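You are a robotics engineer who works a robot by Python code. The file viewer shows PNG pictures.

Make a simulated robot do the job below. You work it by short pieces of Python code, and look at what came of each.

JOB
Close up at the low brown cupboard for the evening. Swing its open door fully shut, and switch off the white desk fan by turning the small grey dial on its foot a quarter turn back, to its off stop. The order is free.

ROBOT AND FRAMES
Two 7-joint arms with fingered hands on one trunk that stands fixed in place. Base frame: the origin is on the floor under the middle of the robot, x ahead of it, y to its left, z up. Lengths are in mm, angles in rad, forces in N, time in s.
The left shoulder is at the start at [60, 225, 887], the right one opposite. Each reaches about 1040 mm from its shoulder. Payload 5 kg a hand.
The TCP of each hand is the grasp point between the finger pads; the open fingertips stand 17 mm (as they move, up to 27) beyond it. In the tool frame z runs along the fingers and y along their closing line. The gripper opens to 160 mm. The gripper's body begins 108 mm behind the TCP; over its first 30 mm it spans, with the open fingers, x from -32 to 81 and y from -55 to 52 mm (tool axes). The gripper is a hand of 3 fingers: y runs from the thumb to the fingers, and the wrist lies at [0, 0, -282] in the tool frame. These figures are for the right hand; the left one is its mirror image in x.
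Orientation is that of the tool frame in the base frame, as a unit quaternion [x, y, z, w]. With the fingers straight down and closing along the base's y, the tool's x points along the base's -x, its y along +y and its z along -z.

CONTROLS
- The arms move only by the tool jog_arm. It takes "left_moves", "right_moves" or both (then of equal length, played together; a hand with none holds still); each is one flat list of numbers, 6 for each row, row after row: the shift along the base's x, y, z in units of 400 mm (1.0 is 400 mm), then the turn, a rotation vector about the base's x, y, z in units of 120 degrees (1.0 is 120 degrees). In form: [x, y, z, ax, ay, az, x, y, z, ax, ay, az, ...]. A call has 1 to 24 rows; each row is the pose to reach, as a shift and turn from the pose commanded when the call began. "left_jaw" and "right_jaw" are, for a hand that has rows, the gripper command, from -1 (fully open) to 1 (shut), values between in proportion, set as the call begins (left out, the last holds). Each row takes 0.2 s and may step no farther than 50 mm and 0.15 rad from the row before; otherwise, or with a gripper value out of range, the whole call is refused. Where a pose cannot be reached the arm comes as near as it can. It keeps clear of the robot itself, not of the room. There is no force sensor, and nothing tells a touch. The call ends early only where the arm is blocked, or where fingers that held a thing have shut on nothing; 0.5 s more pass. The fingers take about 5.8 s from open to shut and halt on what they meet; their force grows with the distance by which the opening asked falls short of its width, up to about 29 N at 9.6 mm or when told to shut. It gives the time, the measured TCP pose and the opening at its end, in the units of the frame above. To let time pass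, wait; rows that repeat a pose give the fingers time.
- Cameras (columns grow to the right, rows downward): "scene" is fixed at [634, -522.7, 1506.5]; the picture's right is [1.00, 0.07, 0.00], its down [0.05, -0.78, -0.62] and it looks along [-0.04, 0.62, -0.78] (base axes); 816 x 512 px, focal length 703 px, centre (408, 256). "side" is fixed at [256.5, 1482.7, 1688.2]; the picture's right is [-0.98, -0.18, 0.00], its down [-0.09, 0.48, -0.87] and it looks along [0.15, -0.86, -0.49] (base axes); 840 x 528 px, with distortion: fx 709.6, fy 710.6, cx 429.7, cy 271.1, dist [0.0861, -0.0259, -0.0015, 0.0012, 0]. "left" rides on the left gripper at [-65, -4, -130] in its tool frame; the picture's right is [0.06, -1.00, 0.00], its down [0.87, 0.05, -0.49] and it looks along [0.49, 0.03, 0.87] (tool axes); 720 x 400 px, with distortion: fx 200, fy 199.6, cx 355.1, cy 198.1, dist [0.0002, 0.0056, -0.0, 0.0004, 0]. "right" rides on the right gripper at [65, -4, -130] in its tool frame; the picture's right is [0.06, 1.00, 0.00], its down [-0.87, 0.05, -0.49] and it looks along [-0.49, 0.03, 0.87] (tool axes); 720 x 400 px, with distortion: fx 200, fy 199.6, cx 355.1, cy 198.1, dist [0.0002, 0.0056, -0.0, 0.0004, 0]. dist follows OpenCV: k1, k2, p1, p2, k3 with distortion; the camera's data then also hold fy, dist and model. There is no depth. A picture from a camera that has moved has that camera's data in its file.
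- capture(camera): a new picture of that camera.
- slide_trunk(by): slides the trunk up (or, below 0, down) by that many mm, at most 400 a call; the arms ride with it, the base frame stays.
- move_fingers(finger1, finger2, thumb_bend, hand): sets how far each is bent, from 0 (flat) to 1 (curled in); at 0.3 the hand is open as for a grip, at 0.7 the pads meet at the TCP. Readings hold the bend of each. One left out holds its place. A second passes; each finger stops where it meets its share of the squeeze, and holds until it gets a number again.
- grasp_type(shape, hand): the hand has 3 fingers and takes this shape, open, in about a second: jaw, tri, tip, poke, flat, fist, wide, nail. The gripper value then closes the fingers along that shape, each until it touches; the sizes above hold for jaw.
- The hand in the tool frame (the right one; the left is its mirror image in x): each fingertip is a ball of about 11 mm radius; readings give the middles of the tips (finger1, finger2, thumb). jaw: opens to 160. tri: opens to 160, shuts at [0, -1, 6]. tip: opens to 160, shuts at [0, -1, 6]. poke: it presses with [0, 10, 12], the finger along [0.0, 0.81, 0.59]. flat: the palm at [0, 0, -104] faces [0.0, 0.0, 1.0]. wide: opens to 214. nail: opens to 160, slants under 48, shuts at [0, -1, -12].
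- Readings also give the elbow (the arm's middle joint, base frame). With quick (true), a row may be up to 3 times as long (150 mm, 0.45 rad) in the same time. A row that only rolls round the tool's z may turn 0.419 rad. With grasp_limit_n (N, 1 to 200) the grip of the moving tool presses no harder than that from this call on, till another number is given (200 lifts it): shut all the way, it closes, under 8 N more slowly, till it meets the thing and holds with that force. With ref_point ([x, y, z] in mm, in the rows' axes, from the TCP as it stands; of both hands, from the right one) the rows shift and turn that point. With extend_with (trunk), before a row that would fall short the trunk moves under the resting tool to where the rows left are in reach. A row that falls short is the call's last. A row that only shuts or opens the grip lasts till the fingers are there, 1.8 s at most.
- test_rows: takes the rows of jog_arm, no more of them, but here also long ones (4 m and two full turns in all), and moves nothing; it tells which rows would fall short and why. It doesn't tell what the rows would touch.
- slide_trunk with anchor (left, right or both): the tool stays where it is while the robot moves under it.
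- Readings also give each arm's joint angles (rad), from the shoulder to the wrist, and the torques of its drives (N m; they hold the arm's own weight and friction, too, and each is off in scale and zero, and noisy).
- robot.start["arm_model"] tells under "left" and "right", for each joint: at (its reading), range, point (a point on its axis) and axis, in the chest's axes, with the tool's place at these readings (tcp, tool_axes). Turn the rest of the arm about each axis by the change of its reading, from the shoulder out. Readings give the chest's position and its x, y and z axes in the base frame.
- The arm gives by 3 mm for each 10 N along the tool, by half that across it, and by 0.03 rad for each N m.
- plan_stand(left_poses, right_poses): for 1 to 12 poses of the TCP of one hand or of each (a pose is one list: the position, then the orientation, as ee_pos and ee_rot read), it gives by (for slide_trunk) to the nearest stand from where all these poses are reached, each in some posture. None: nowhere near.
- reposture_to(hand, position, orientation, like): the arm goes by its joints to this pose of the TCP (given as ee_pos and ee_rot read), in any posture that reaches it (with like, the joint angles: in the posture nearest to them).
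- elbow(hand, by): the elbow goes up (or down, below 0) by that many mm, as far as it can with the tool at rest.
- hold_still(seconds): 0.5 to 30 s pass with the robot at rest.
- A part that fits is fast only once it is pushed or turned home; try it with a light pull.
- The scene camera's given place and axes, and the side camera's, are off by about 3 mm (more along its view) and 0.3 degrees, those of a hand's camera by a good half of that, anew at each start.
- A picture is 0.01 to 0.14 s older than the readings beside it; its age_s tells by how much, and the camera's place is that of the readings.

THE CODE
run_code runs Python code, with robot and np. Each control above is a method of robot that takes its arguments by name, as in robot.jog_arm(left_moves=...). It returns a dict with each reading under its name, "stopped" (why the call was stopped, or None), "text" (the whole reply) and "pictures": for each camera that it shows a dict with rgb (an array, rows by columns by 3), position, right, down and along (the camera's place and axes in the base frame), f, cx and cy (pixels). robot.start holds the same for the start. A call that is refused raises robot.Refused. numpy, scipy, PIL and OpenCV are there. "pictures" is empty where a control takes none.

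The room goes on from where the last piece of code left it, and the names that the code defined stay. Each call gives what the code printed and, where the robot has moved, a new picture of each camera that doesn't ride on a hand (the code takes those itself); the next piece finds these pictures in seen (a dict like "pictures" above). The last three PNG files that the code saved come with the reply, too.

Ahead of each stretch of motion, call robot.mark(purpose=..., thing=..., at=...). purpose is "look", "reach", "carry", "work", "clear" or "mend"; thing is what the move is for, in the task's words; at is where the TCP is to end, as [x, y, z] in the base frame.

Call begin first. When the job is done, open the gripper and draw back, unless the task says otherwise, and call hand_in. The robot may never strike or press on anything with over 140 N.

Request:
begin()

```text
The code runs in /workdir/runs/start0.
clock: 0.0
left_ee_pos: [544.0, 304.6, 1027.0]
left_ee_rot: [0.0, 1.0, 0.0, 0.0]
left_opening: 159.9
left_shape: jaw
left_bend: [0.3, 0.3, 0.3]
left_fingertips: [[-14.8, 91.5, 5.9], [15.0, 90.8, 5.7], [0.2, -91.8, 5.0]]
left_joint angles: [-0.255, 0.25, -0.145, 1.307, -0.969, 1.988, 1.018]
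left_joint torques: [-6.12, -11.16, 1.51, -10.78, -0.11, -0.14, 0.06]
left_elbow: [194.0, 328.1, 1254.1]
right_ee_pos: [560.4, -158.9, 1043.6]
right_ee_rot: [0.0, 1.0, -0.001, 0.0]
right_opening: 160.0
right_shape: jaw
right_bend: [0.3, 0.3, 0.3]
right_fingertips: [[15.0, 89.8, 6.4], [-14.8, 90.5, 7.0], [-0.7, -91.9, 4.7]]
right_joint angles: [-0.412, 0.389, -0.016, 1.201, -1.023, 2.079, -1.894]
right_joint torques: [-8.48, -18.82, 2.62, -9.62, -0.01, -0.02, -0.06]
right_elbow: [234.5, -274.4, 1247.8]
trunk travel left (down, up): [-275.0, 315.0]
chest position: [0.0, -0.6, 886.4]
chest axes: [[1.0, -0.0002, -0.0001], [0.0002, 1.0, 0.0], [0.0001, 0.0, 1.0]]
at 0 s; pictures: scene, side
```

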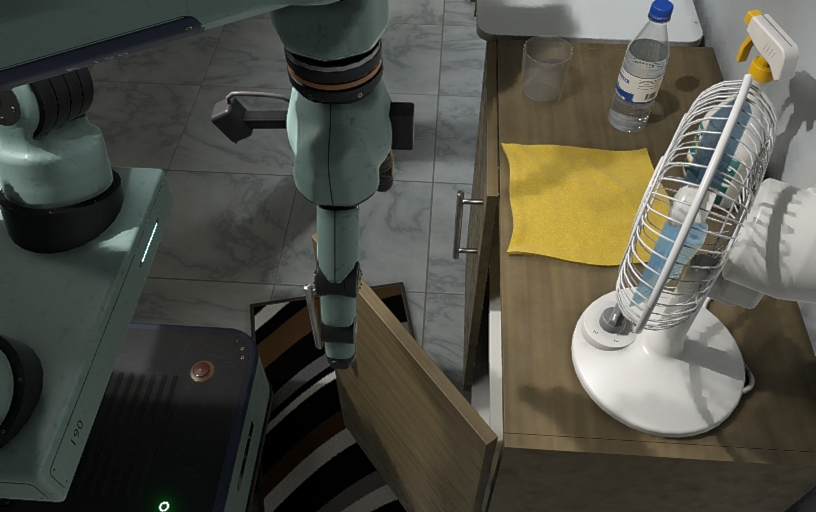

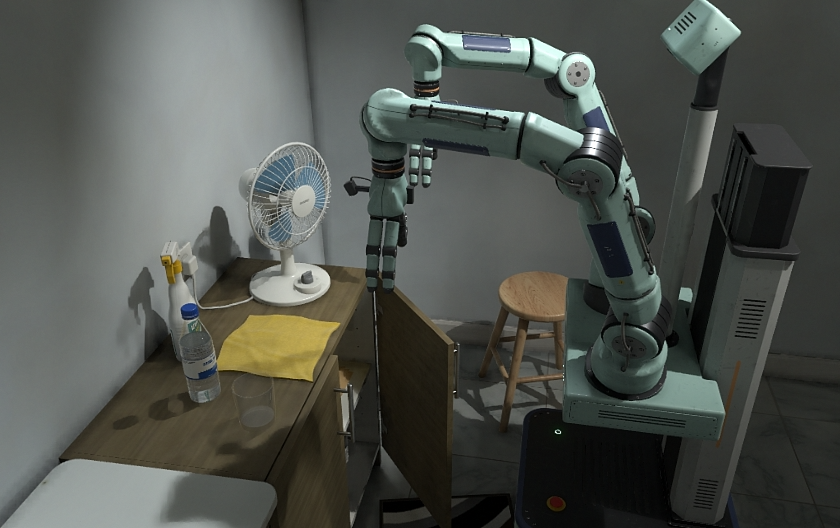

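```python
from PIL import Image
import cv2, json
print(robot.start.keys())
P={}
for c in ['scene','side','left','right']:
    r=robot.capture(camera=c)
    P[c]=r['pictures'][c]
    print(c,{k:v for k,v in P[c].items() if k!='rgb'})
def crop(p,box,s,name):
    im=Image.fromarray(p['rgb'] if isinstance(p,dict) else p).crop(box)
    im=im.resize((int(im.width*s),int(im.height*s)),Image.BICUBIC); im.save(name); return im
crop(P['scene'],(560,270,680,370),8,'a.png')
crop(P['side'],(270,250,350,310),12,'b.png')
a=np.vstack([P['left']['rgb'],P['right']['rgb']]); crop(a,(0,0,720,800),1.6,'c.png')
print(robot.start['arm_model'])
```

```text
dict_keys(['stopped', 'text', 'clock', 'left_ee_pos', 'left_ee_rot', 'left_opening', 'left_shape', 'left_bend', 'left_fingertips', 'left_joint angles', 'left_joint torques', 'left_elbow', 'right_ee_pos', 'right_ee_rot', 'right_opening', 'right_shape', 'right_bend', 'right_fingertips', 'right_joint angles', 'right_joint torques', 'right_elbow', 'trunk travel left (down, up)', 'chest position', 'chest axes', 'pictures', 'arm_model'])
scene {'position': array([ 634. , -522.7, 1506.5]), 'right': array([0.9978, 0.0656, 0.    ]), 'down': array([ 0.0515, -0.7832, -0.6196]), 'along': array([-0.0406,  0.6183, -0.7849]), 'f': 703.4, 'cx': 408.0, 'cy': 256.0, 'age_s': 0.096}
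side {'position': array([ 256.5, 1482.7, 1688.2]), 'right': array([-0.9841, -0.1777,  0.    ]), 'down': array([-0.0874,  0.4841, -0.8706]), 'along': array([ 0.1547, -0.8568, -0.4919]), 'f': 709.6, 'cx': 429.7, 'cy': 271.1, 'fy': 710.6, 'dist': array([ 0.0861, -0.0259, -0.0015,  0.0012,  0.    ]), 'model': 'radial', 'age_s': 0.109}
left {'position': array([ 609. ,  300.5, 1157.4]), 'right': array([-0.0613, -0.9981,  0.0014]), 'down': array([-0.87  ,  0.0541,  0.4899]), 'along': array([-0.4891,  0.0288, -0.8718]), 'f': 200.0, 'cx': 355.1, 'cy': 198.1, 'fy': 199.6, 'dist': array([ 0.0002,  0.0056, -0.    ,  0.0004,  0.    ]), 'model': 'radial', 'age_s': 0.079}
right {'position': array([ 493.3, -163.1, 1174.6]), 'right': array([-0.0611,  0.9981,  0.001 ]), 'down': array([0.8699, 0.0528, 0.4904]), 'along': array([ 0.4895,  0.0309, -0.8715]), 'f': 200.0, 'cx': 355.1, 'cy': 198.1, 'fy': 199.6, 'dist': array([ 0.0002,  0.0056, -0.    ,  0.0004,  0.    ]), 'model': 'radial', 'age_s': 0.099}
{'left': {'at': [-0.25412, 0.25028, -0.14521, 1.30743, -0.96796, 1.98828, 1.01683], 'range': [[-2.25147, 2.25147], [-1.46608, 2.05949], [-2.56563, 2.56563], [0.03491, 2.56563], [-2.86234, 2.86234], [-2.86234, 2.86234], [-3.00197, 3.00197]], 'point': [[59.9, 166.2, -160.3], [59.9, 224.8, 0.1], [88.8, 257.8, 112.3], [193.7, 327.8, 366.6], [305.2, 328.4, 409.7], [543.9, 304.0, 422.6], [543.9, 304.0, 352.6]], 'axis': [[-0.0001, 0.3429, 0.9394], [0.2515, 0.9092, -0.3318], [-0.2396, -0.2737, -0.9315], [0.1131, 0.945, -0.3068], [-0.9934, 0.1014, -0.0539], [-0.4554, 0.7365, 0.5002], [0.0, 0.0, 1.0]], 'slides': [False, False, False, False, False, False, False], 'tcp': [543.9, 304.0, 140.9], 'tool_axes': [[-1.0, 0.0001, 0.0], [0.0001, 1.0, 0.0001], [0.0, 0.0, -1.0]]}, 'right': {'at': [-0.4112, 0.38938,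 -0.01484, 1.20079, -1.02294, 2.07851, -1.89368], 'range': [[-2.25147, 2.25147], [-1.46608, 2.05949], [-2.56563, 2.56563], [0.03491, 2.56563], [-2.86234, 2.86234], [-2.86234, 2.86234], [-3.00197, 3.00197]], 'point': [[59.9, -166.3, -160.3], [59.9, -224.9, 0.1], [101.9, -245.9, 111.1], [232.9, -276.9, 360.9], [337.8, -248.0, 410.6], [559.3, -159.1, 438.1], [559.3, -159.0, 368.1]], 'axis': [[0.0001, 0.3429, -0.9394], [-0.3998, 0.861, 0.3143], [0.3479, -0.1747, 0.9211], [-0.3871, 0.8681, 0.3108], [0.9219, 0.3701, 0.1146], [0.275, 0.8212, -0.5], [0.0002, 0.0002, -1.0]], 'slides': [False, False, False, False, False, False, False], 'tcp': [559.3, -159.0, 156.4], 'tool_axes': [[-1.0, 0.0002, -0.0002], [0.0002, 1.0, 0.0002], [0.0002, 0.0002, -1.0]]}}
at 0 s; pictures: a.png, b.png, c.png
```

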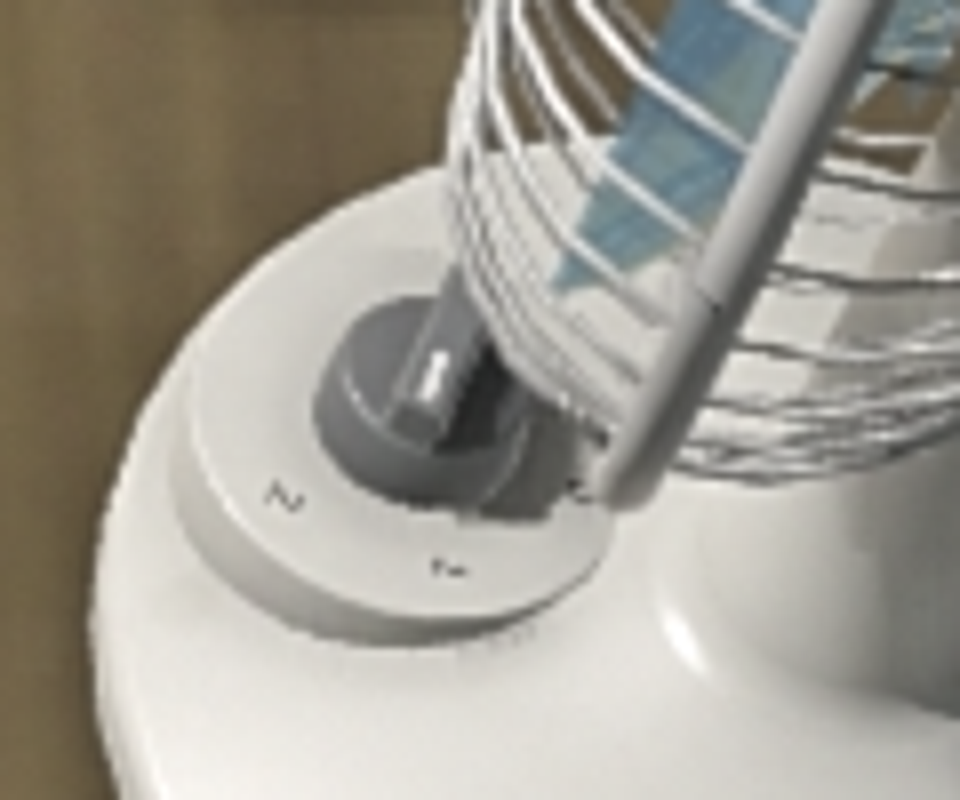

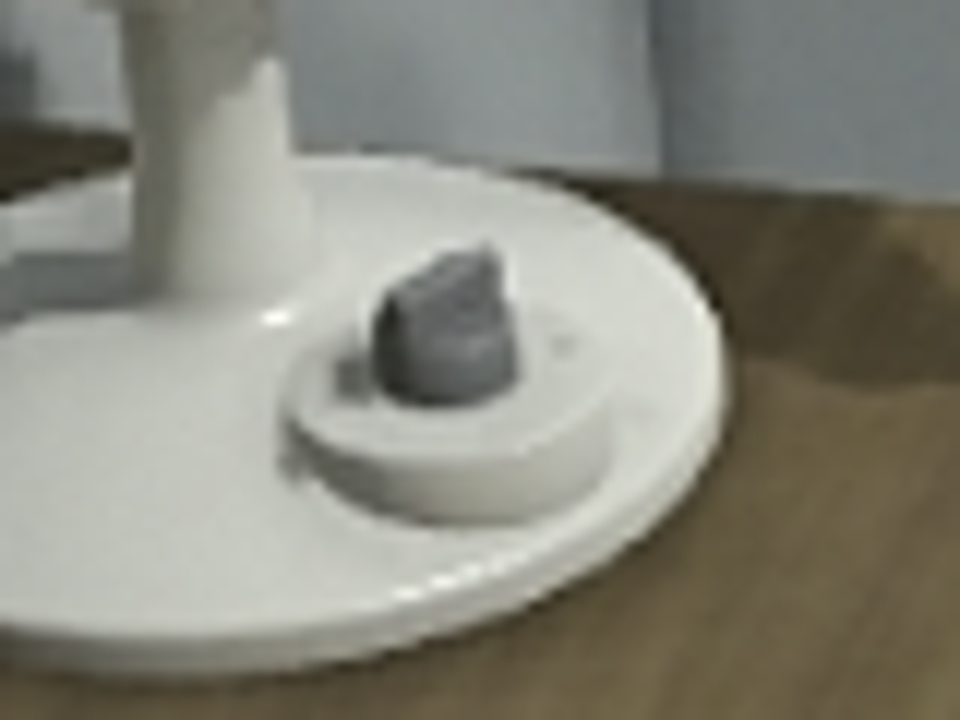

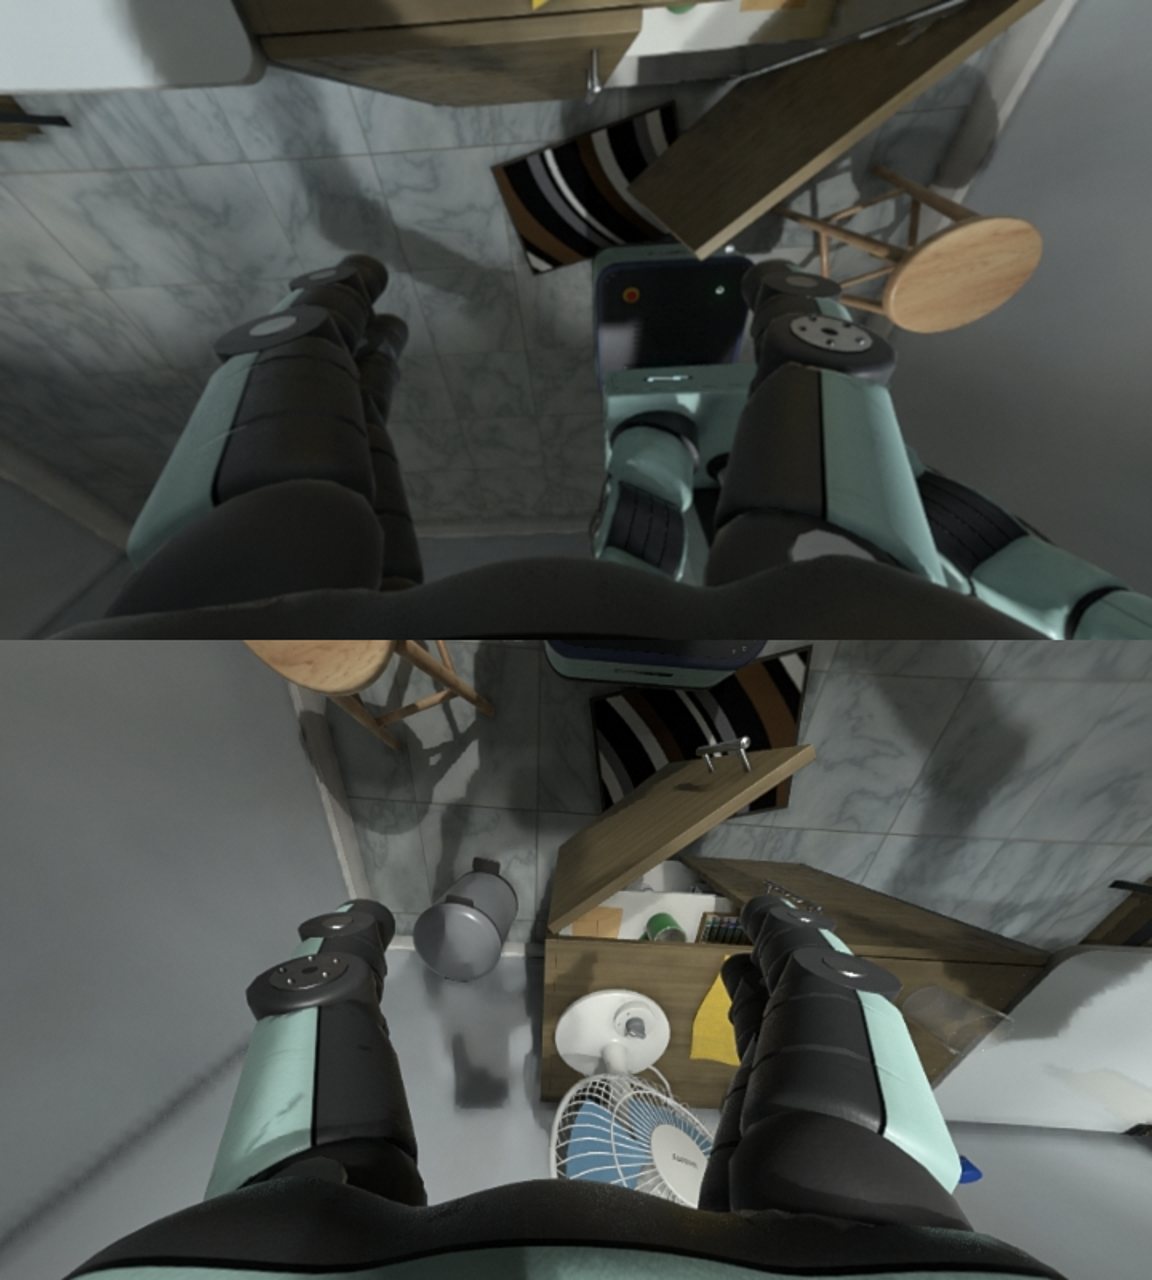

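```python
from scipy.spatial.transform import Rotation as Rot
def K(p): return np.array([[p['f'],0,p['cx']],[0,p.get('fy',p['f']),p['cy']],[0,0,1.]])
def D(p): return np.array(p.get('dist',np.zeros(5)),float)
def Rc(p): return np.array([p['right'],p['down'],p['along']],float)
def ray(p,uv):
    n=cv2.undistortPoints(np.array([[uv]],float),K(p),D(p))[0,0]
    d=Rc(p).T@np.array([n[0],n[1],1]); return np.array(p['position'],float),d/np.linalg.norm(d)
def proj(p,X):
    X=np.atleast_2d(np.array(X,float)); Xc=(Rc(p)@(X-p['position']).T).T
    return cv2.projectPoints(Xc,np.zeros(3),np.zeros(3),K(p),D(p))[0][:,0]
def tri(*obs):
    A=np.zeros((3,3));b=np.zeros(3)
    rs=[ray(p,uv) for p,uv in obs]
    for o,d in rs:
        M=np.eye(3)-np.outer(d,d);A+=M;b+=M@o
    X=np.linalg.solve(A,b)
    return X.round(1),[round(float(np.linalg.norm(np.cross(X-o,d))),1) for o,d in rs]
def onz(p,uv,z):
    o,d=ray(p,uv); return (o+d*(z-o[2])/d[2]).round(1)
sc,sd,L,R=P['scene'],P['side'],P['left'],P['right']
print('dial',tri((sc,(560+435/8-.5,270+370/8-.5)),(sd,(270+445/12-.5,250+275/12-.5))))
crop(R,(330,190,450,290),8,'a.png')
crop(sc,(280,180,540,512),3.5,'b.png')
crop(sd,(320,250,500,528),4,'c.png')
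```

```text
dial (array([853.6, -30.3, 783.5]), [1.2, 1.2])
at 0 s; pictures: a.png, b.png, c.png
```

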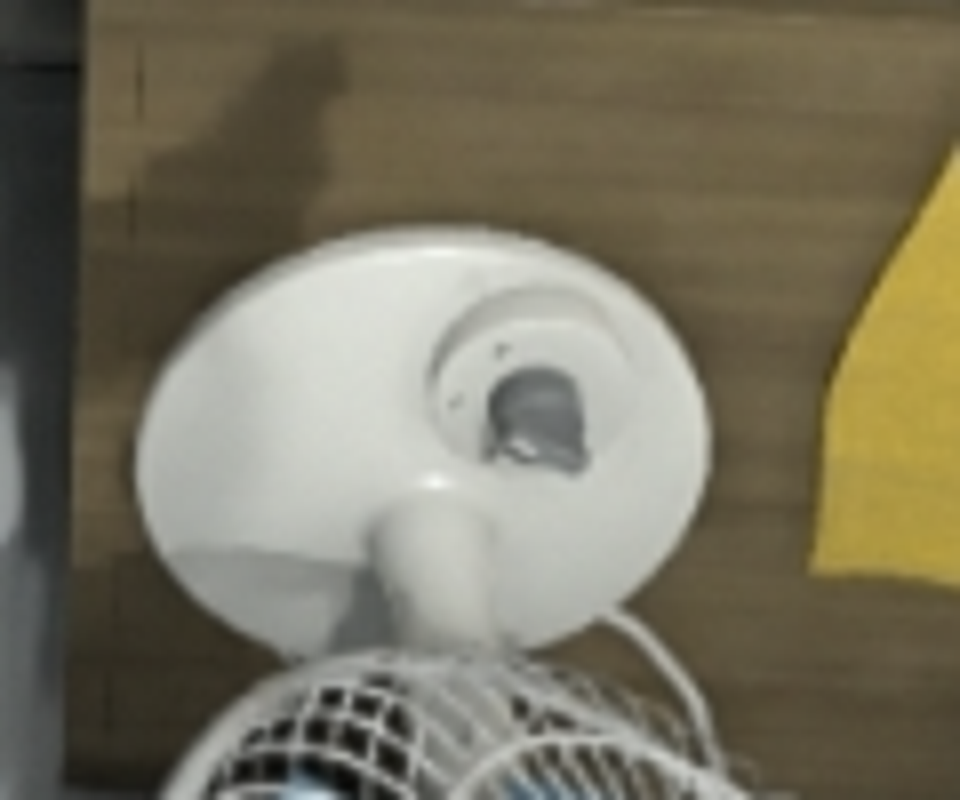

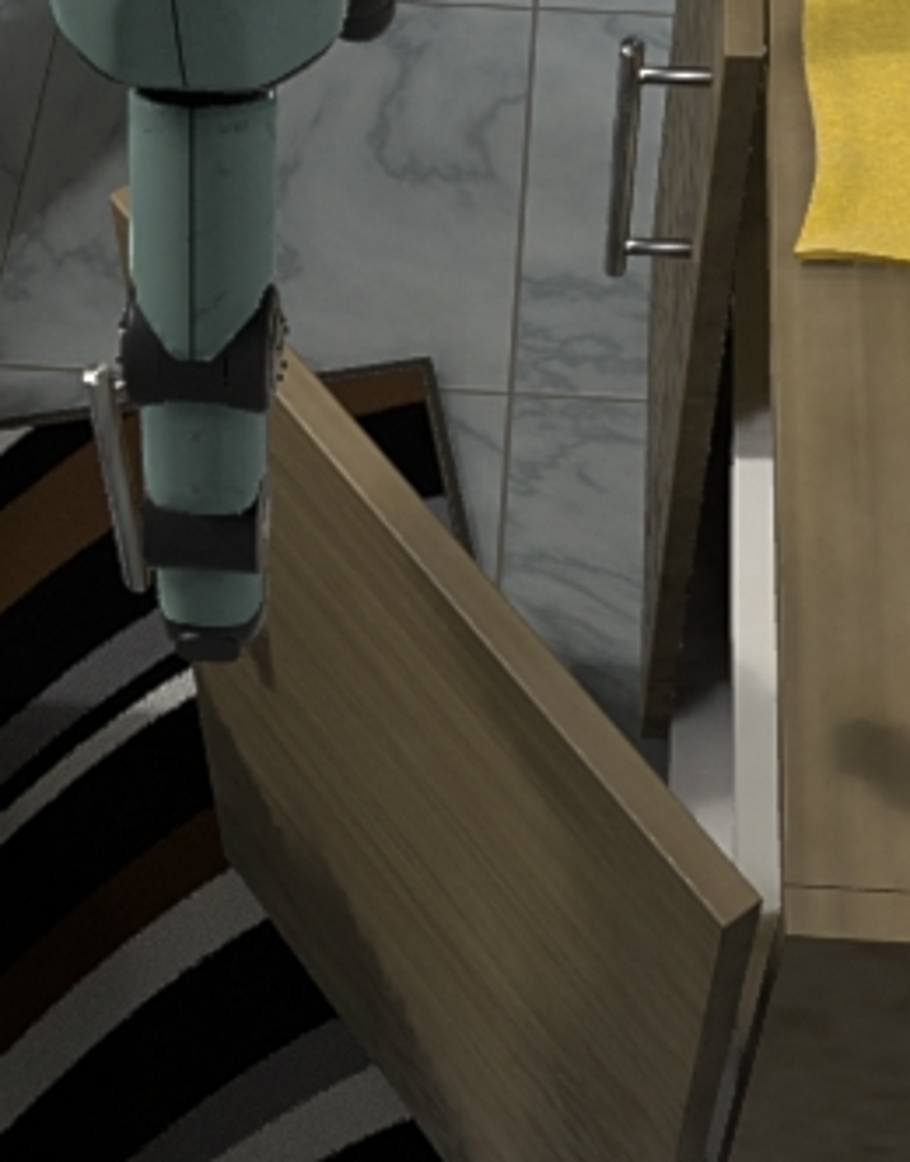

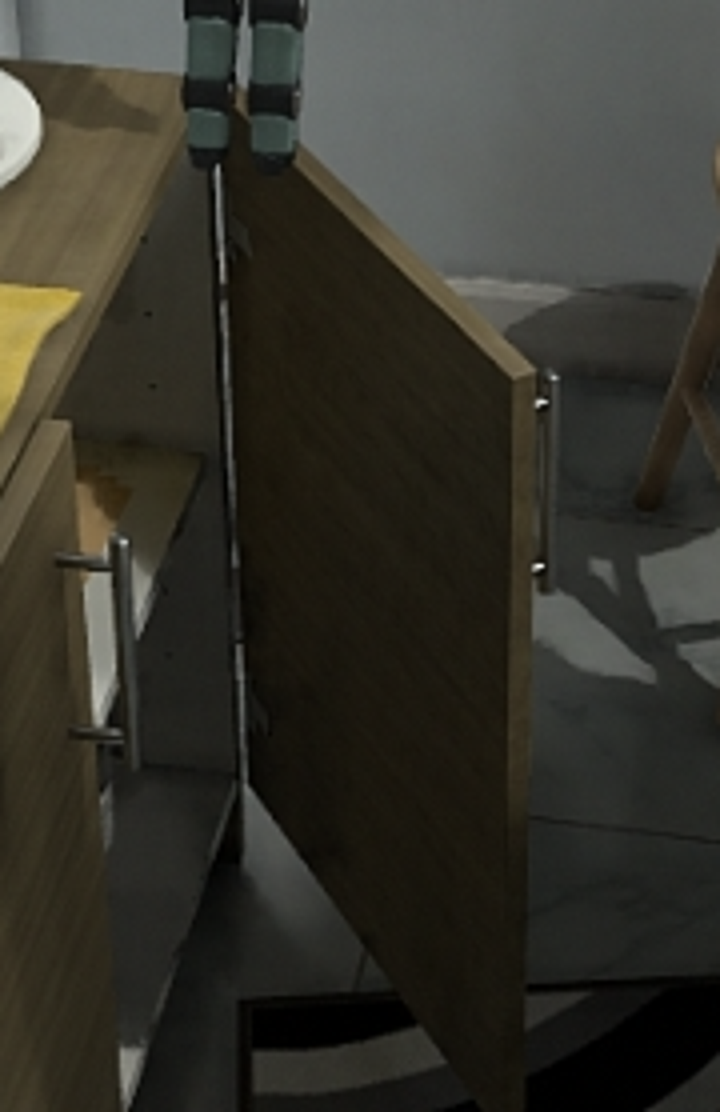

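```python
def c2(box,s,x,y): return (box[0]+x/s-.5,box[1]+y/s-.5)
bs=lambda x,y:c2((280,180),3.5,x,y)
bd=lambda x,y:c2((320,250),4,x,y)
print('door free outer top',tri((sc,bs(110,195)),(sd,bd(535,372))))
print('closed door top outer corner',tri((sc,bs(724,56)),(sd,bd(70,421))))
print('closed door top inner corner',tri((sc,bs(764,57)),(sd,bd(40,421))))
print('closed handle top',tri((sc,bs(632,45)),(sd,bd(121,538))))
print('closed handle bot',tri((sc,bs(615,272)),(sd,bd(133,769))))
print('open handle top',tri((sc,bs(96,372)),(sd,bd(551,372))))
print('open handle bot',tri((sc,bs(136,586)),(sd,bd(548,591))))
crop(R,(320,40,540,200),5,'a.png')
crop(L,(340,0,680,200),3.5,'b.png')
crop(sd,(220,130,360,320),6,'c.png')
```

```text
door free outer top (array([447.7, 124.7, 721.4]), [2.2, 2.2])
closed door top outer corner (array([702.6, 219.4, 722. ]), [2.4, 2.4])
closed door top inner corner (array([720. , 220.9, 721. ]), [2.4, 2.4])
closed handle top (array([663.1, 264.4, 678.7]), [3.4, 3.4])
closed handle bot (array([664.5, 265.7, 508. ]), [3.2, 3.2])
open handle top (array([446.3,  64.1, 679.4]), [2.3, 2.3])
open handle bot (array([445.6,  63.7, 508.7]), [2.6, 2.6])
at 0 s; pictures: a.png, b.png, c.png
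```

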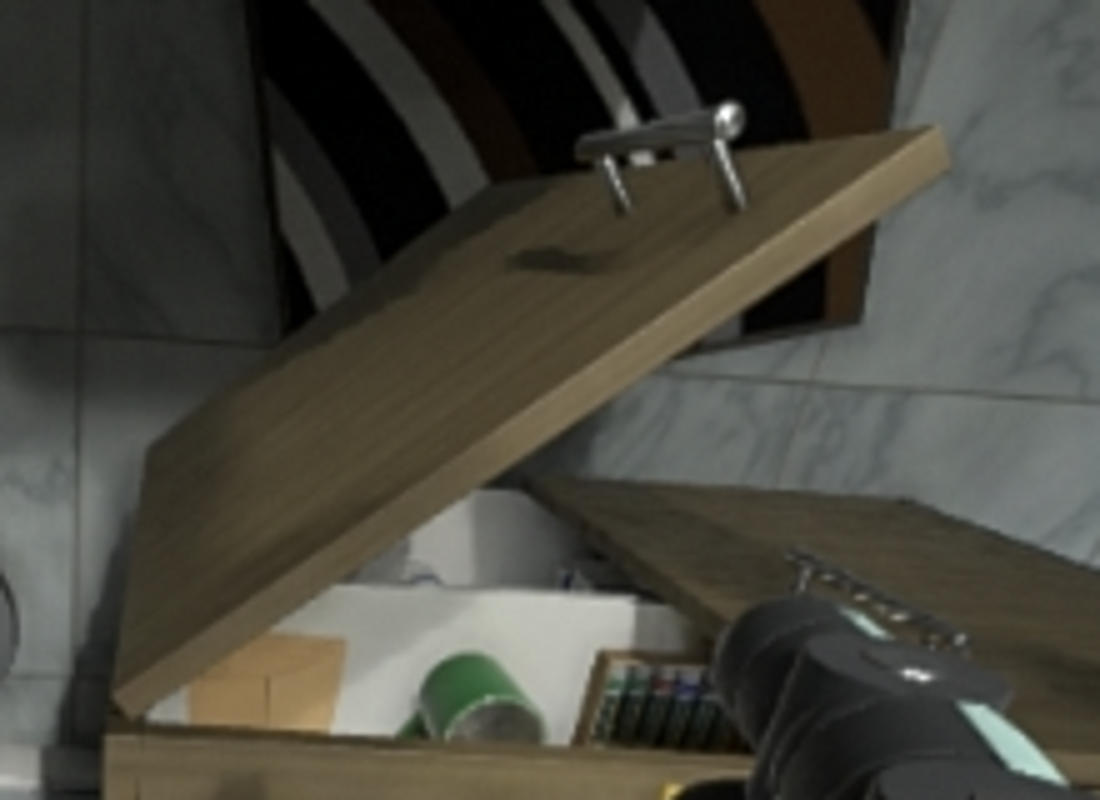

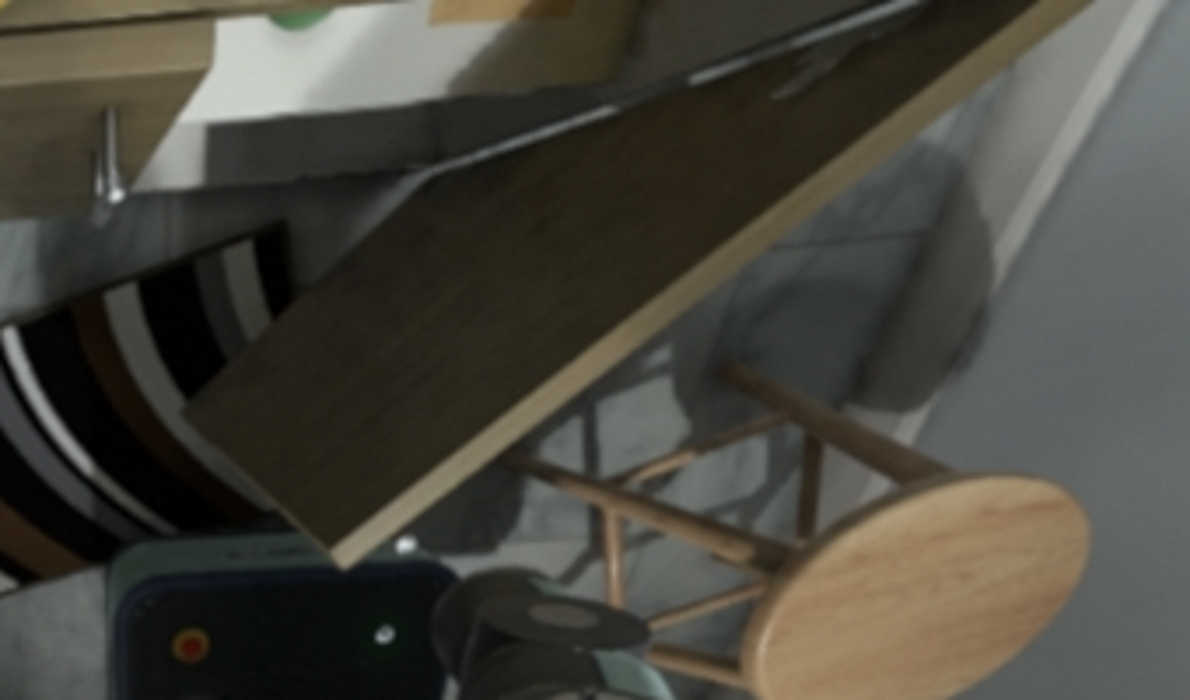

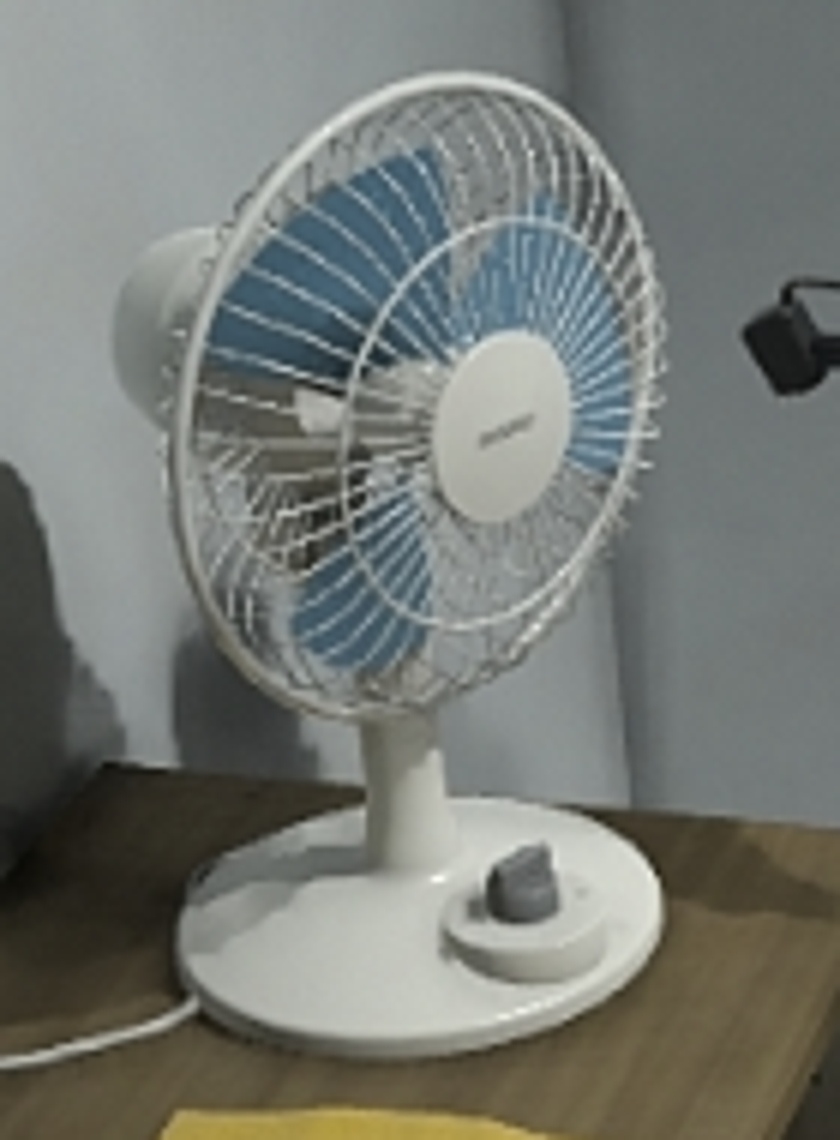

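```python
br=lambda x,y:c2((320,40),5,x,y)
bl=lambda x,y:c2((340,0),3.5,x,y)
bf=lambda x,y:c2((220,130),6,x,y)
print('free outer top',tri((sc,bs(110,195)),(sd,bd(535,372)),(R,br(936,125)),(L,bl(345,571))))
print('free inner top',tri((sd,bd(513,379)),(R,br(951,167)),(L,bl(331,551))))
print('hinge outer top',tri((sc,bs(723,927)),(R,br(112,696))), onz(sc,bs(723,927),722))
print('hinge inner top',tri((sc,bs(762,900)),(R,br(133,719))), onz(sc,bs(762,900),722))
print('cup corner',tri((sc,bs(785,935)),(R,br(106,736))), onz(sc,bs(785,935),724))
for uv in [(498,38),(499,100),(500,200),(502,350),(504,447),(815,451),(712,46)]: print(uv,onz(sc,uv,724))
print('closed door far',onz(sc,(487,39),722))
print('cup back corner side',onz(sd,bf(103,765),724))
crop(sc,(560,60,816,450),3.2,'a.png')
crop(R,(330,230,470,370),7,'b.png')
```

```text
free outer top (array([445.8, 122.2, 721.2]), [4.9, 1.0, 4.2, 1.3])
free inner top (array([457. , 131.6, 720.1]), [0.5, 2.2, 1.8])
hinge outer top (array([ 700.3, -180.7,  717.8]), [4.2, 4.2]) [ 703.3 -179.6  722. ]
hinge inner top (array([ 713.6, -169.6,  715.7]), [4.5, 4.5]) [ 716.4 -169.1  722. ]
cup corner (array([ 721.1, -183.1,  720.3]), [3.9, 3.9]) [ 723.7 -181.9  724. ]
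(498, 38) [727.9 624.8 724. ]
(499, 100) [727.1 444.7 724. ]
(500, 200) [725.3 210.5 724. ]
(502, 350) [723.8 -51.6 724. ]
(504, 447) [ 723.9 -182.3  724. ]
(815, 451) [1084.7 -163.5  724. ]
(712, 46) [1123.5  625.7  724. ]
closed door far [707.4 623.2 722. ]
cup back corner side [1114.9 -178.8  724. ]
at 0 s; pictures: a.png, b.png
```

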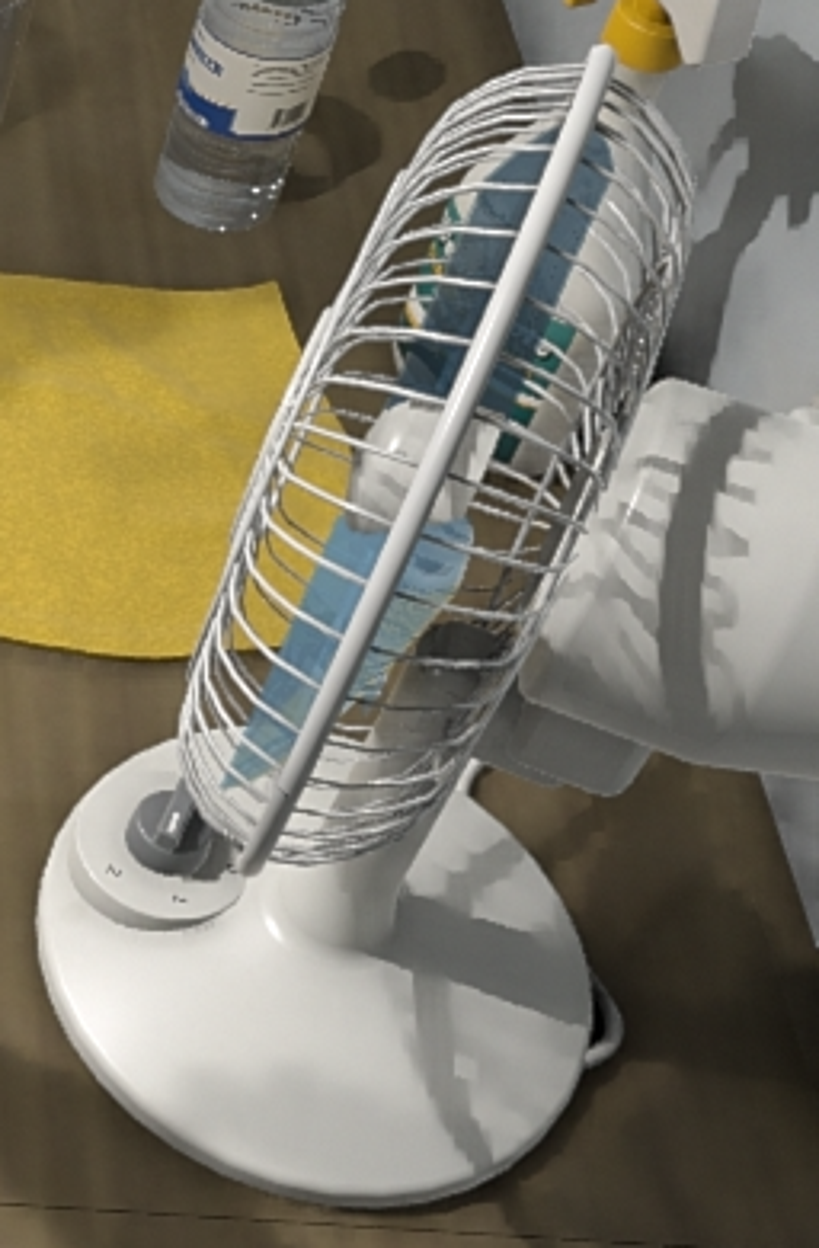

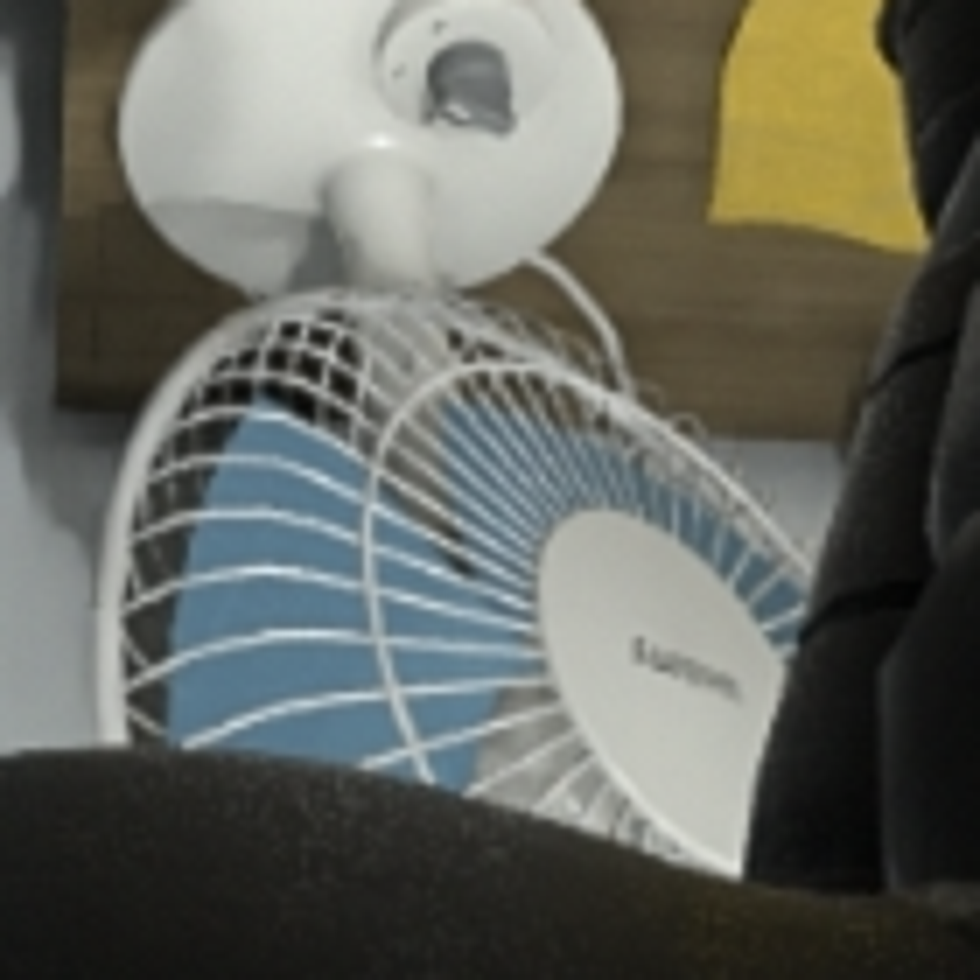

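```python
from scipy.optimize import least_squares
def circ(c,n,r,N=240):
    n=np.array(n,float);n/=np.linalg.norm(n)
    a=np.cross(n,[0.3,0.1,1] if abs(n[2])<.9 else [1,0,0]);a/=np.linalg.norm(a);b=np.cross(n,a)
    t=np.linspace(0,2*np.pi,N)
    return np.array(c)+r*(np.outer(np.cos(t),a)+np.outer(np.sin(t),b))
def dcurve(p,C,uvs):
    q=proj(p,C); out=[]
    for uv in uvs:
        a=q[:-1];b=q[1:];t=np.clip(((uv-a)*(b-a)).sum(1)/((b-a)**2).sum(1),0,1)
        out.append(np.linalg.norm(a+t[:,None]*(b-a)-uv,axis=1).min())
    return out
ba=lambda x,y:np.array(c2((560,60),3.2,x,y))
bb=lambda x,y:np.array(c2((330,230),7,x,y))
rim_sd=[np.array(bf(*q)) for q in [(455,80),(320,135),(232,250),(185,400),(190,560),(250,680),(350,718),(560,110),(630,200),(655,320),(635,450),(570,590)]]
rim_sc=[ba(*q) for q in [(603,50),(540,220),(460,410),(380,590),(300,770),(250,870)]]
rim_R=[bb(*q) for q in [(110,700),(110,560),(150,430),(230,330)]]
ring_sd=[np.array(bf(*q)) for q in [(520,218),(400,290),(345,450),(375,580),(460,628),(600,250)]]
ring_R=[bb(*q) for q in [(368,560),(385,440),(480,365),(620,400),(420,750)]]
ring_sc=[ba(402,172)]
hub_sd=[np.array(bf(*q)) for q in [(515,332),(432,440),(490,522),(572,410)]]
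hub_R=[bb(*q) for q in [(538,590),(600,508),(720,570),(600,770)]]
hub_sc=[ba(329,308)]
def nn(az,el): return np.array([np.cos(az)*np.cos(el),np.sin(az)*np.cos(el),np.sin(el)])
def f(x):
    n=nn(x[3],x[4]);C=circ(x[:3],n,x[5]);C2=circ(x[:3]+n*x[6],n,x[7]);C3=circ(x[:3]+n*x[8],n,x[9])
    return np.r_[dcurve(sd,C,rim_sd),dcurve(sc,C,rim_sc),dcurve(R,C,rim_R),dcurve(sd,C2,ring_sd),dcurve(R,C2,ring_R),dcurve(sc,C2,ring_sc),dcurve(sd,C3,hub_sd),dcurve(R,C3,hub_R),dcurve(sc,C3,hub_sc)]
s=least_squares(f,[890,-60,1000,2.7,0.1,135,40,85,50,40]); print(s.x.round(2),np.abs(s.fun).max()); fanx=s.x
a1=lambda x,y:np.array(c2((560,270),8,x,y)); a2=lambda x,y:np.array(c2((270,250),12,x,y)); a3=lambda x,y:np.array(c2((330,190),8,x,y))
pl_sc=[a1(*q) for q in [(190,400),(215,495),(290,575),(370,610),(450,619),(540,600),(600,545)]]
pl_sd=[a2(*q) for q in [(295,410),(350,447),(440,460),(530,447),(595,405)]]
pl_R=[a3(*q) for q in [(443,385),(480,338),(540,318),(600,328),(630,365)]]
def f(x):
    C=circ(x[:3],[0,0,1],x[3]); return np.r_[dcurve(sc,C,pl_sc),dcurve(sd,C,pl_sd),dcurve(R,C,pl_R)]
s=least_squares(f,[850,-30,760,30]); print('plinth',s.x.round(1),s.fun.round(1)); pl=s.x
for n_,q in [('2',(285,497)),('1',(449,570)),('0',(585,490))]:
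    X=onz(sc,a1(*q),pl[2]); print(n_,X,np.degrees(np.arctan2(X[1]-pl[1],X[0]-pl[0])))
print('rib near end',tri((sc,a1(418,412)),(sd,a2(487,250)),(R,a3(495,455))))
print('rib far end',tri((sd,a2(395,297)),(R,a3(582,468))))
ft_sc=[ba(*q) for q in [(38,920),(80,1060),(200,1160),(380,1205),(520,1160),(590,1020),(90,785)]]
ft_sd=[np.array(bf(*q)) for q in [(180,970),(260,1035),(400,1058),(560,1025),(660,930)]]
def f(x):
    C=circ([x[0],x[1],727],[0,0,1],x[2]); return np.r_[dcurve(sc,C,ft_sc),dcurve(sd,C,ft_sd)]
s=least_squares(f,[900,-60,100]); print('foot',s.x.round(1),s.fun.round(1))
```

```text
[ 8.8004e+02 -4.1470e+01  9.8935e+02  2.6700e+00 -3.0000e-02  1.3371e+02
  4.1050e+01  8.6510e+01  4.5120e+01  4.2250e+01] 2.9403061428641912
plinth [855.  -25.9 757.4  33.3] [0.9 1.2 0.8 0.7 0.5 0.3 0.8 1.1 1.  0.5 0.3 0.9 1.  2.  2.3 2.1 0.5]
2 [836.7 -37.5 757.4] -147.75280007218223
1 [860.7 -49.2 757.4] -76.35174274298623
0 [883.7 -33.1 757.4] -14.060168336575051
rib near end (array([849.1, -43.3, 785. ]), [3.9, 2.9, 3.6])
rib far end (array([857.5, -16.9, 783.4]), [1.7, 1.7])
foot [916.5 -51.8 106.4] [1.4 0.5 0.9 0.7 0.4 1.6 1.5 2.8 1.9 0.2 0.9 1.4]
at 0 s; pictures: none, as the robot has not moved
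```

```python
def avg(c,n=8):
    ims=[robot.capture(camera=c) for _ in range(n)]
    p=dict(ims[-1]['pictures'][c]); p['rgb']=np.mean([i['pictures'][c]['rgb'].astype(float) for i in ims],0).round().astype(np.uint8)
    print(c,ims[-1].get('clock'))
    return p
scA,sdA,RA=avg('scene'),avg('side'),avg('right')
from PIL import ImageDraw
def view(p,box,s,curves=(),gain=1,gamma=1,off=(0,0),grid=0):
    a=(np.clip((p['rgb']/255.)**gamma*gain,0,1)*255).astype(np.uint8)
    im=Image.fromarray(a).crop(box); im=im.resize((int(im.width*s),int(im.height*s)),Image.LANCZOS)
    d=ImageDraw.Draw(im)
    for C,col in curves:
        q=(proj(p,C)+off-np.array(box[:2])+.5)*s
        if len(q)==1: d.ellipse([q[0,0]-3,q[0,1]-3,q[0,0]+3,q[0,1]+3],outline=col)
        else: d.line([tuple(x) for x in q],fill=col,width=1)
    return im
def hcat(ims):
    W=sum(i.width for i in ims);H=max(i.height for i in ims);o=Image.new('RGB',(W,H));x=0
    for i in ims:o.paste(i,(x,0));x+=i.width
    return o
hcat([view(scA,(594,298,634,338),16,gamma=.7),view(sdA,(297,267,317,287),32,gamma=.7),view(RA,(387,232,407,252),32,gamma=.7)]).save('a.png')
view(sdA,(335,130,450,300),6,gamma=.6).save('b.png')
view(scA,(200,0,430,380),3,gamma=.6).save('c.png')
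```

```text
scene None
side None
right None
at 0 s; pictures: a.png, b.png, c.png
```

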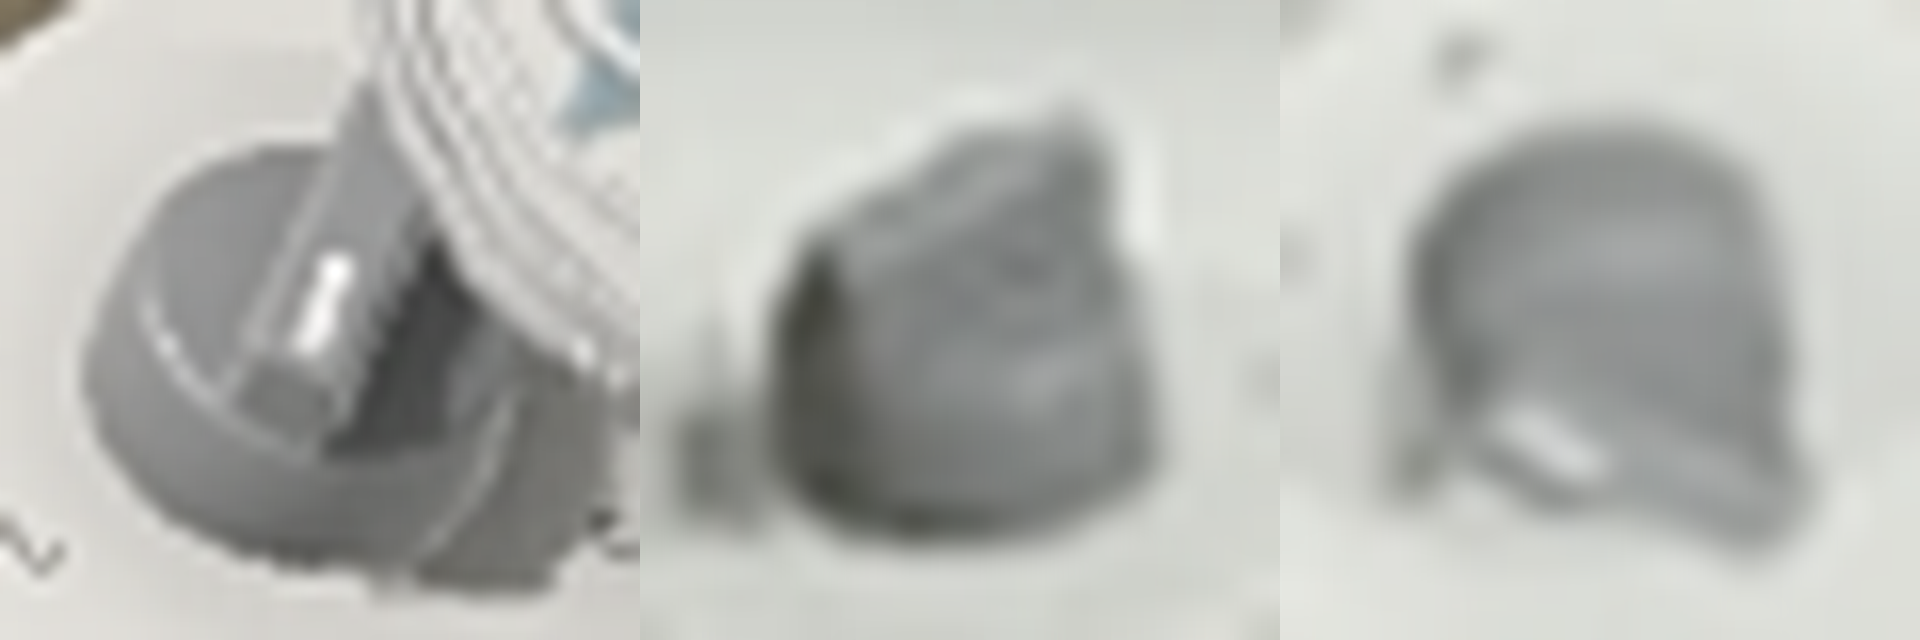

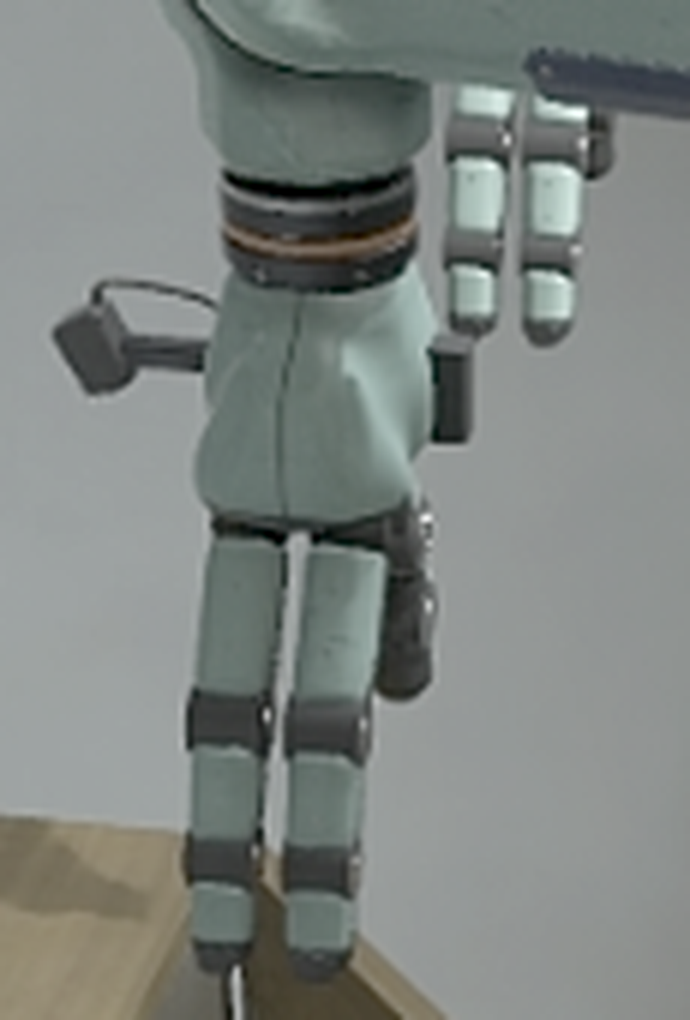

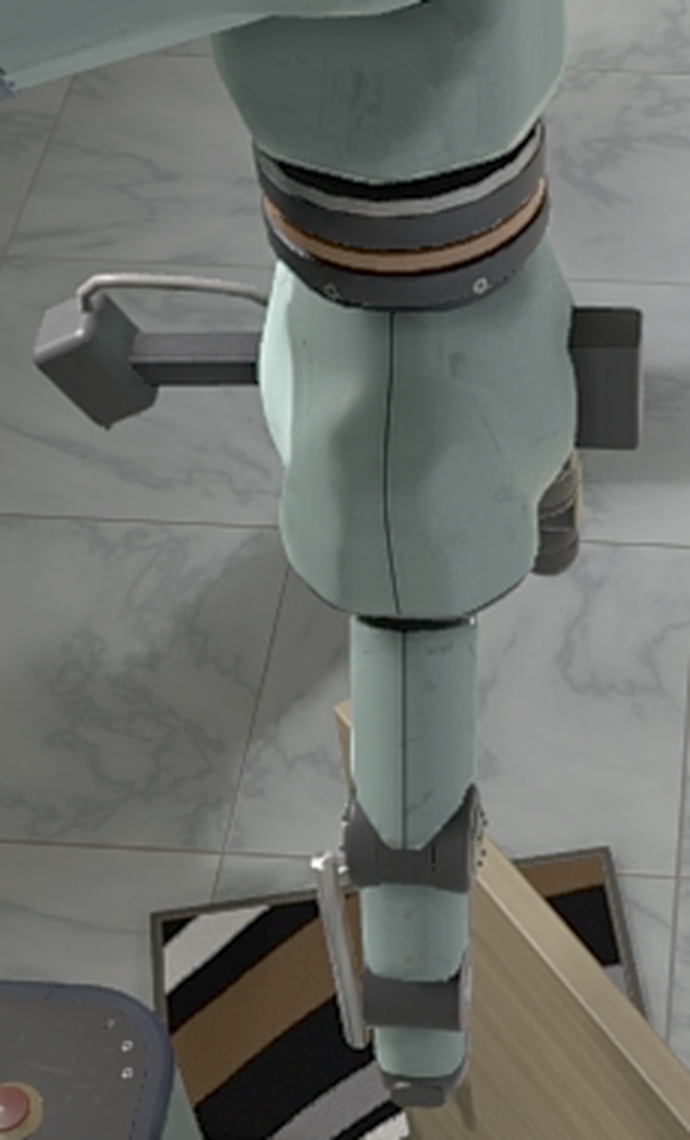

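```python
def knob(c,ang,r0=15.7,r1=14.8,h1=13,h2=25,l=14,w=3.6):
    c=np.array(c,float);a=np.radians(ang);u=np.array([np.cos(a),np.sin(a),0]);v=np.array([-u[1],u[0],0]);z=np.array([0,0,1.])
    cs=[(circ(c,z,r0),'red'),(circ(c+h1*z,z,r1),'red'),(circ(c,z,33.3),'green')]
    sq=[(1,1),(1,-1),(-1,-1),(-1,1),(1,1)]
    for h in(h1,h2): cs.append((np.array([c+i*l*u+j*w*v+h*z for i,j in sq]),'blue'))
    return cs
def fitoff(p,pts):
    s=least_squares(lambda o:dcurve(p,circ(pl[:3],[0,0,1],pl[3]),[q-o for q in pts]),[0.1,0.1]);return s.x
o1,o2,o3=fitoff(sc,pl_sc),fitoff(sd,pl_sd),fitoff(R,pl_R);print(o1,o2,o3)
k=knob(pl[:3],-113)
hcat([view(scA,(594,298,634,338),16,k,gamma=.7,off=o1),view(sdA,(297,267,317,287),32,k,gamma=.7,off=o2),view(RA,(387,232,407,252),32,k,gamma=.7,off=o3)]).save('a.png')
def T(r,h): return np.array(r[h+'_ee_pos'],float),Rot.from_quat(r[h+'_ee_rot'])
st=robot.start
def tipsw(r,h):
    p,Q=T(r,h);return p+Q.apply(r[h+'_fingertips'])
cs=[]
for h in('left','right'):
    for t in tipsw(st,h): cs.append((circ(t,t-sd['position'],11),'red'))
v1=view(sdA,(335,130,450,300),6,cs,gamma=.6)
cs=[(circ(t,t-sc['position'],11),'red') for t in tipsw(st,'right')]
p,Q=T(st,'right')
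for z in(-104,-130,-167,-200):
    cs.append((p+Q.apply([[-55,0,z],[81,0,z]]),'yellow'))
hcat([v1,view(scA,(200,0,430,380),3,cs,gamma=.6)]).save('b.png')
cs=[(circ(t,t-RA['position'],11),'red') for t in tipsw(st,'right')]
view(RA,(0,0,720,400),2.2,cs,gamma=.6).save('c.png')
```

```text
[ 1.09786446 -0.40192268] [ 1.258073   -0.41992849] [-0.38228722 -2.21944243]
at 0 s; pictures: a.png, b.png, c.png
```

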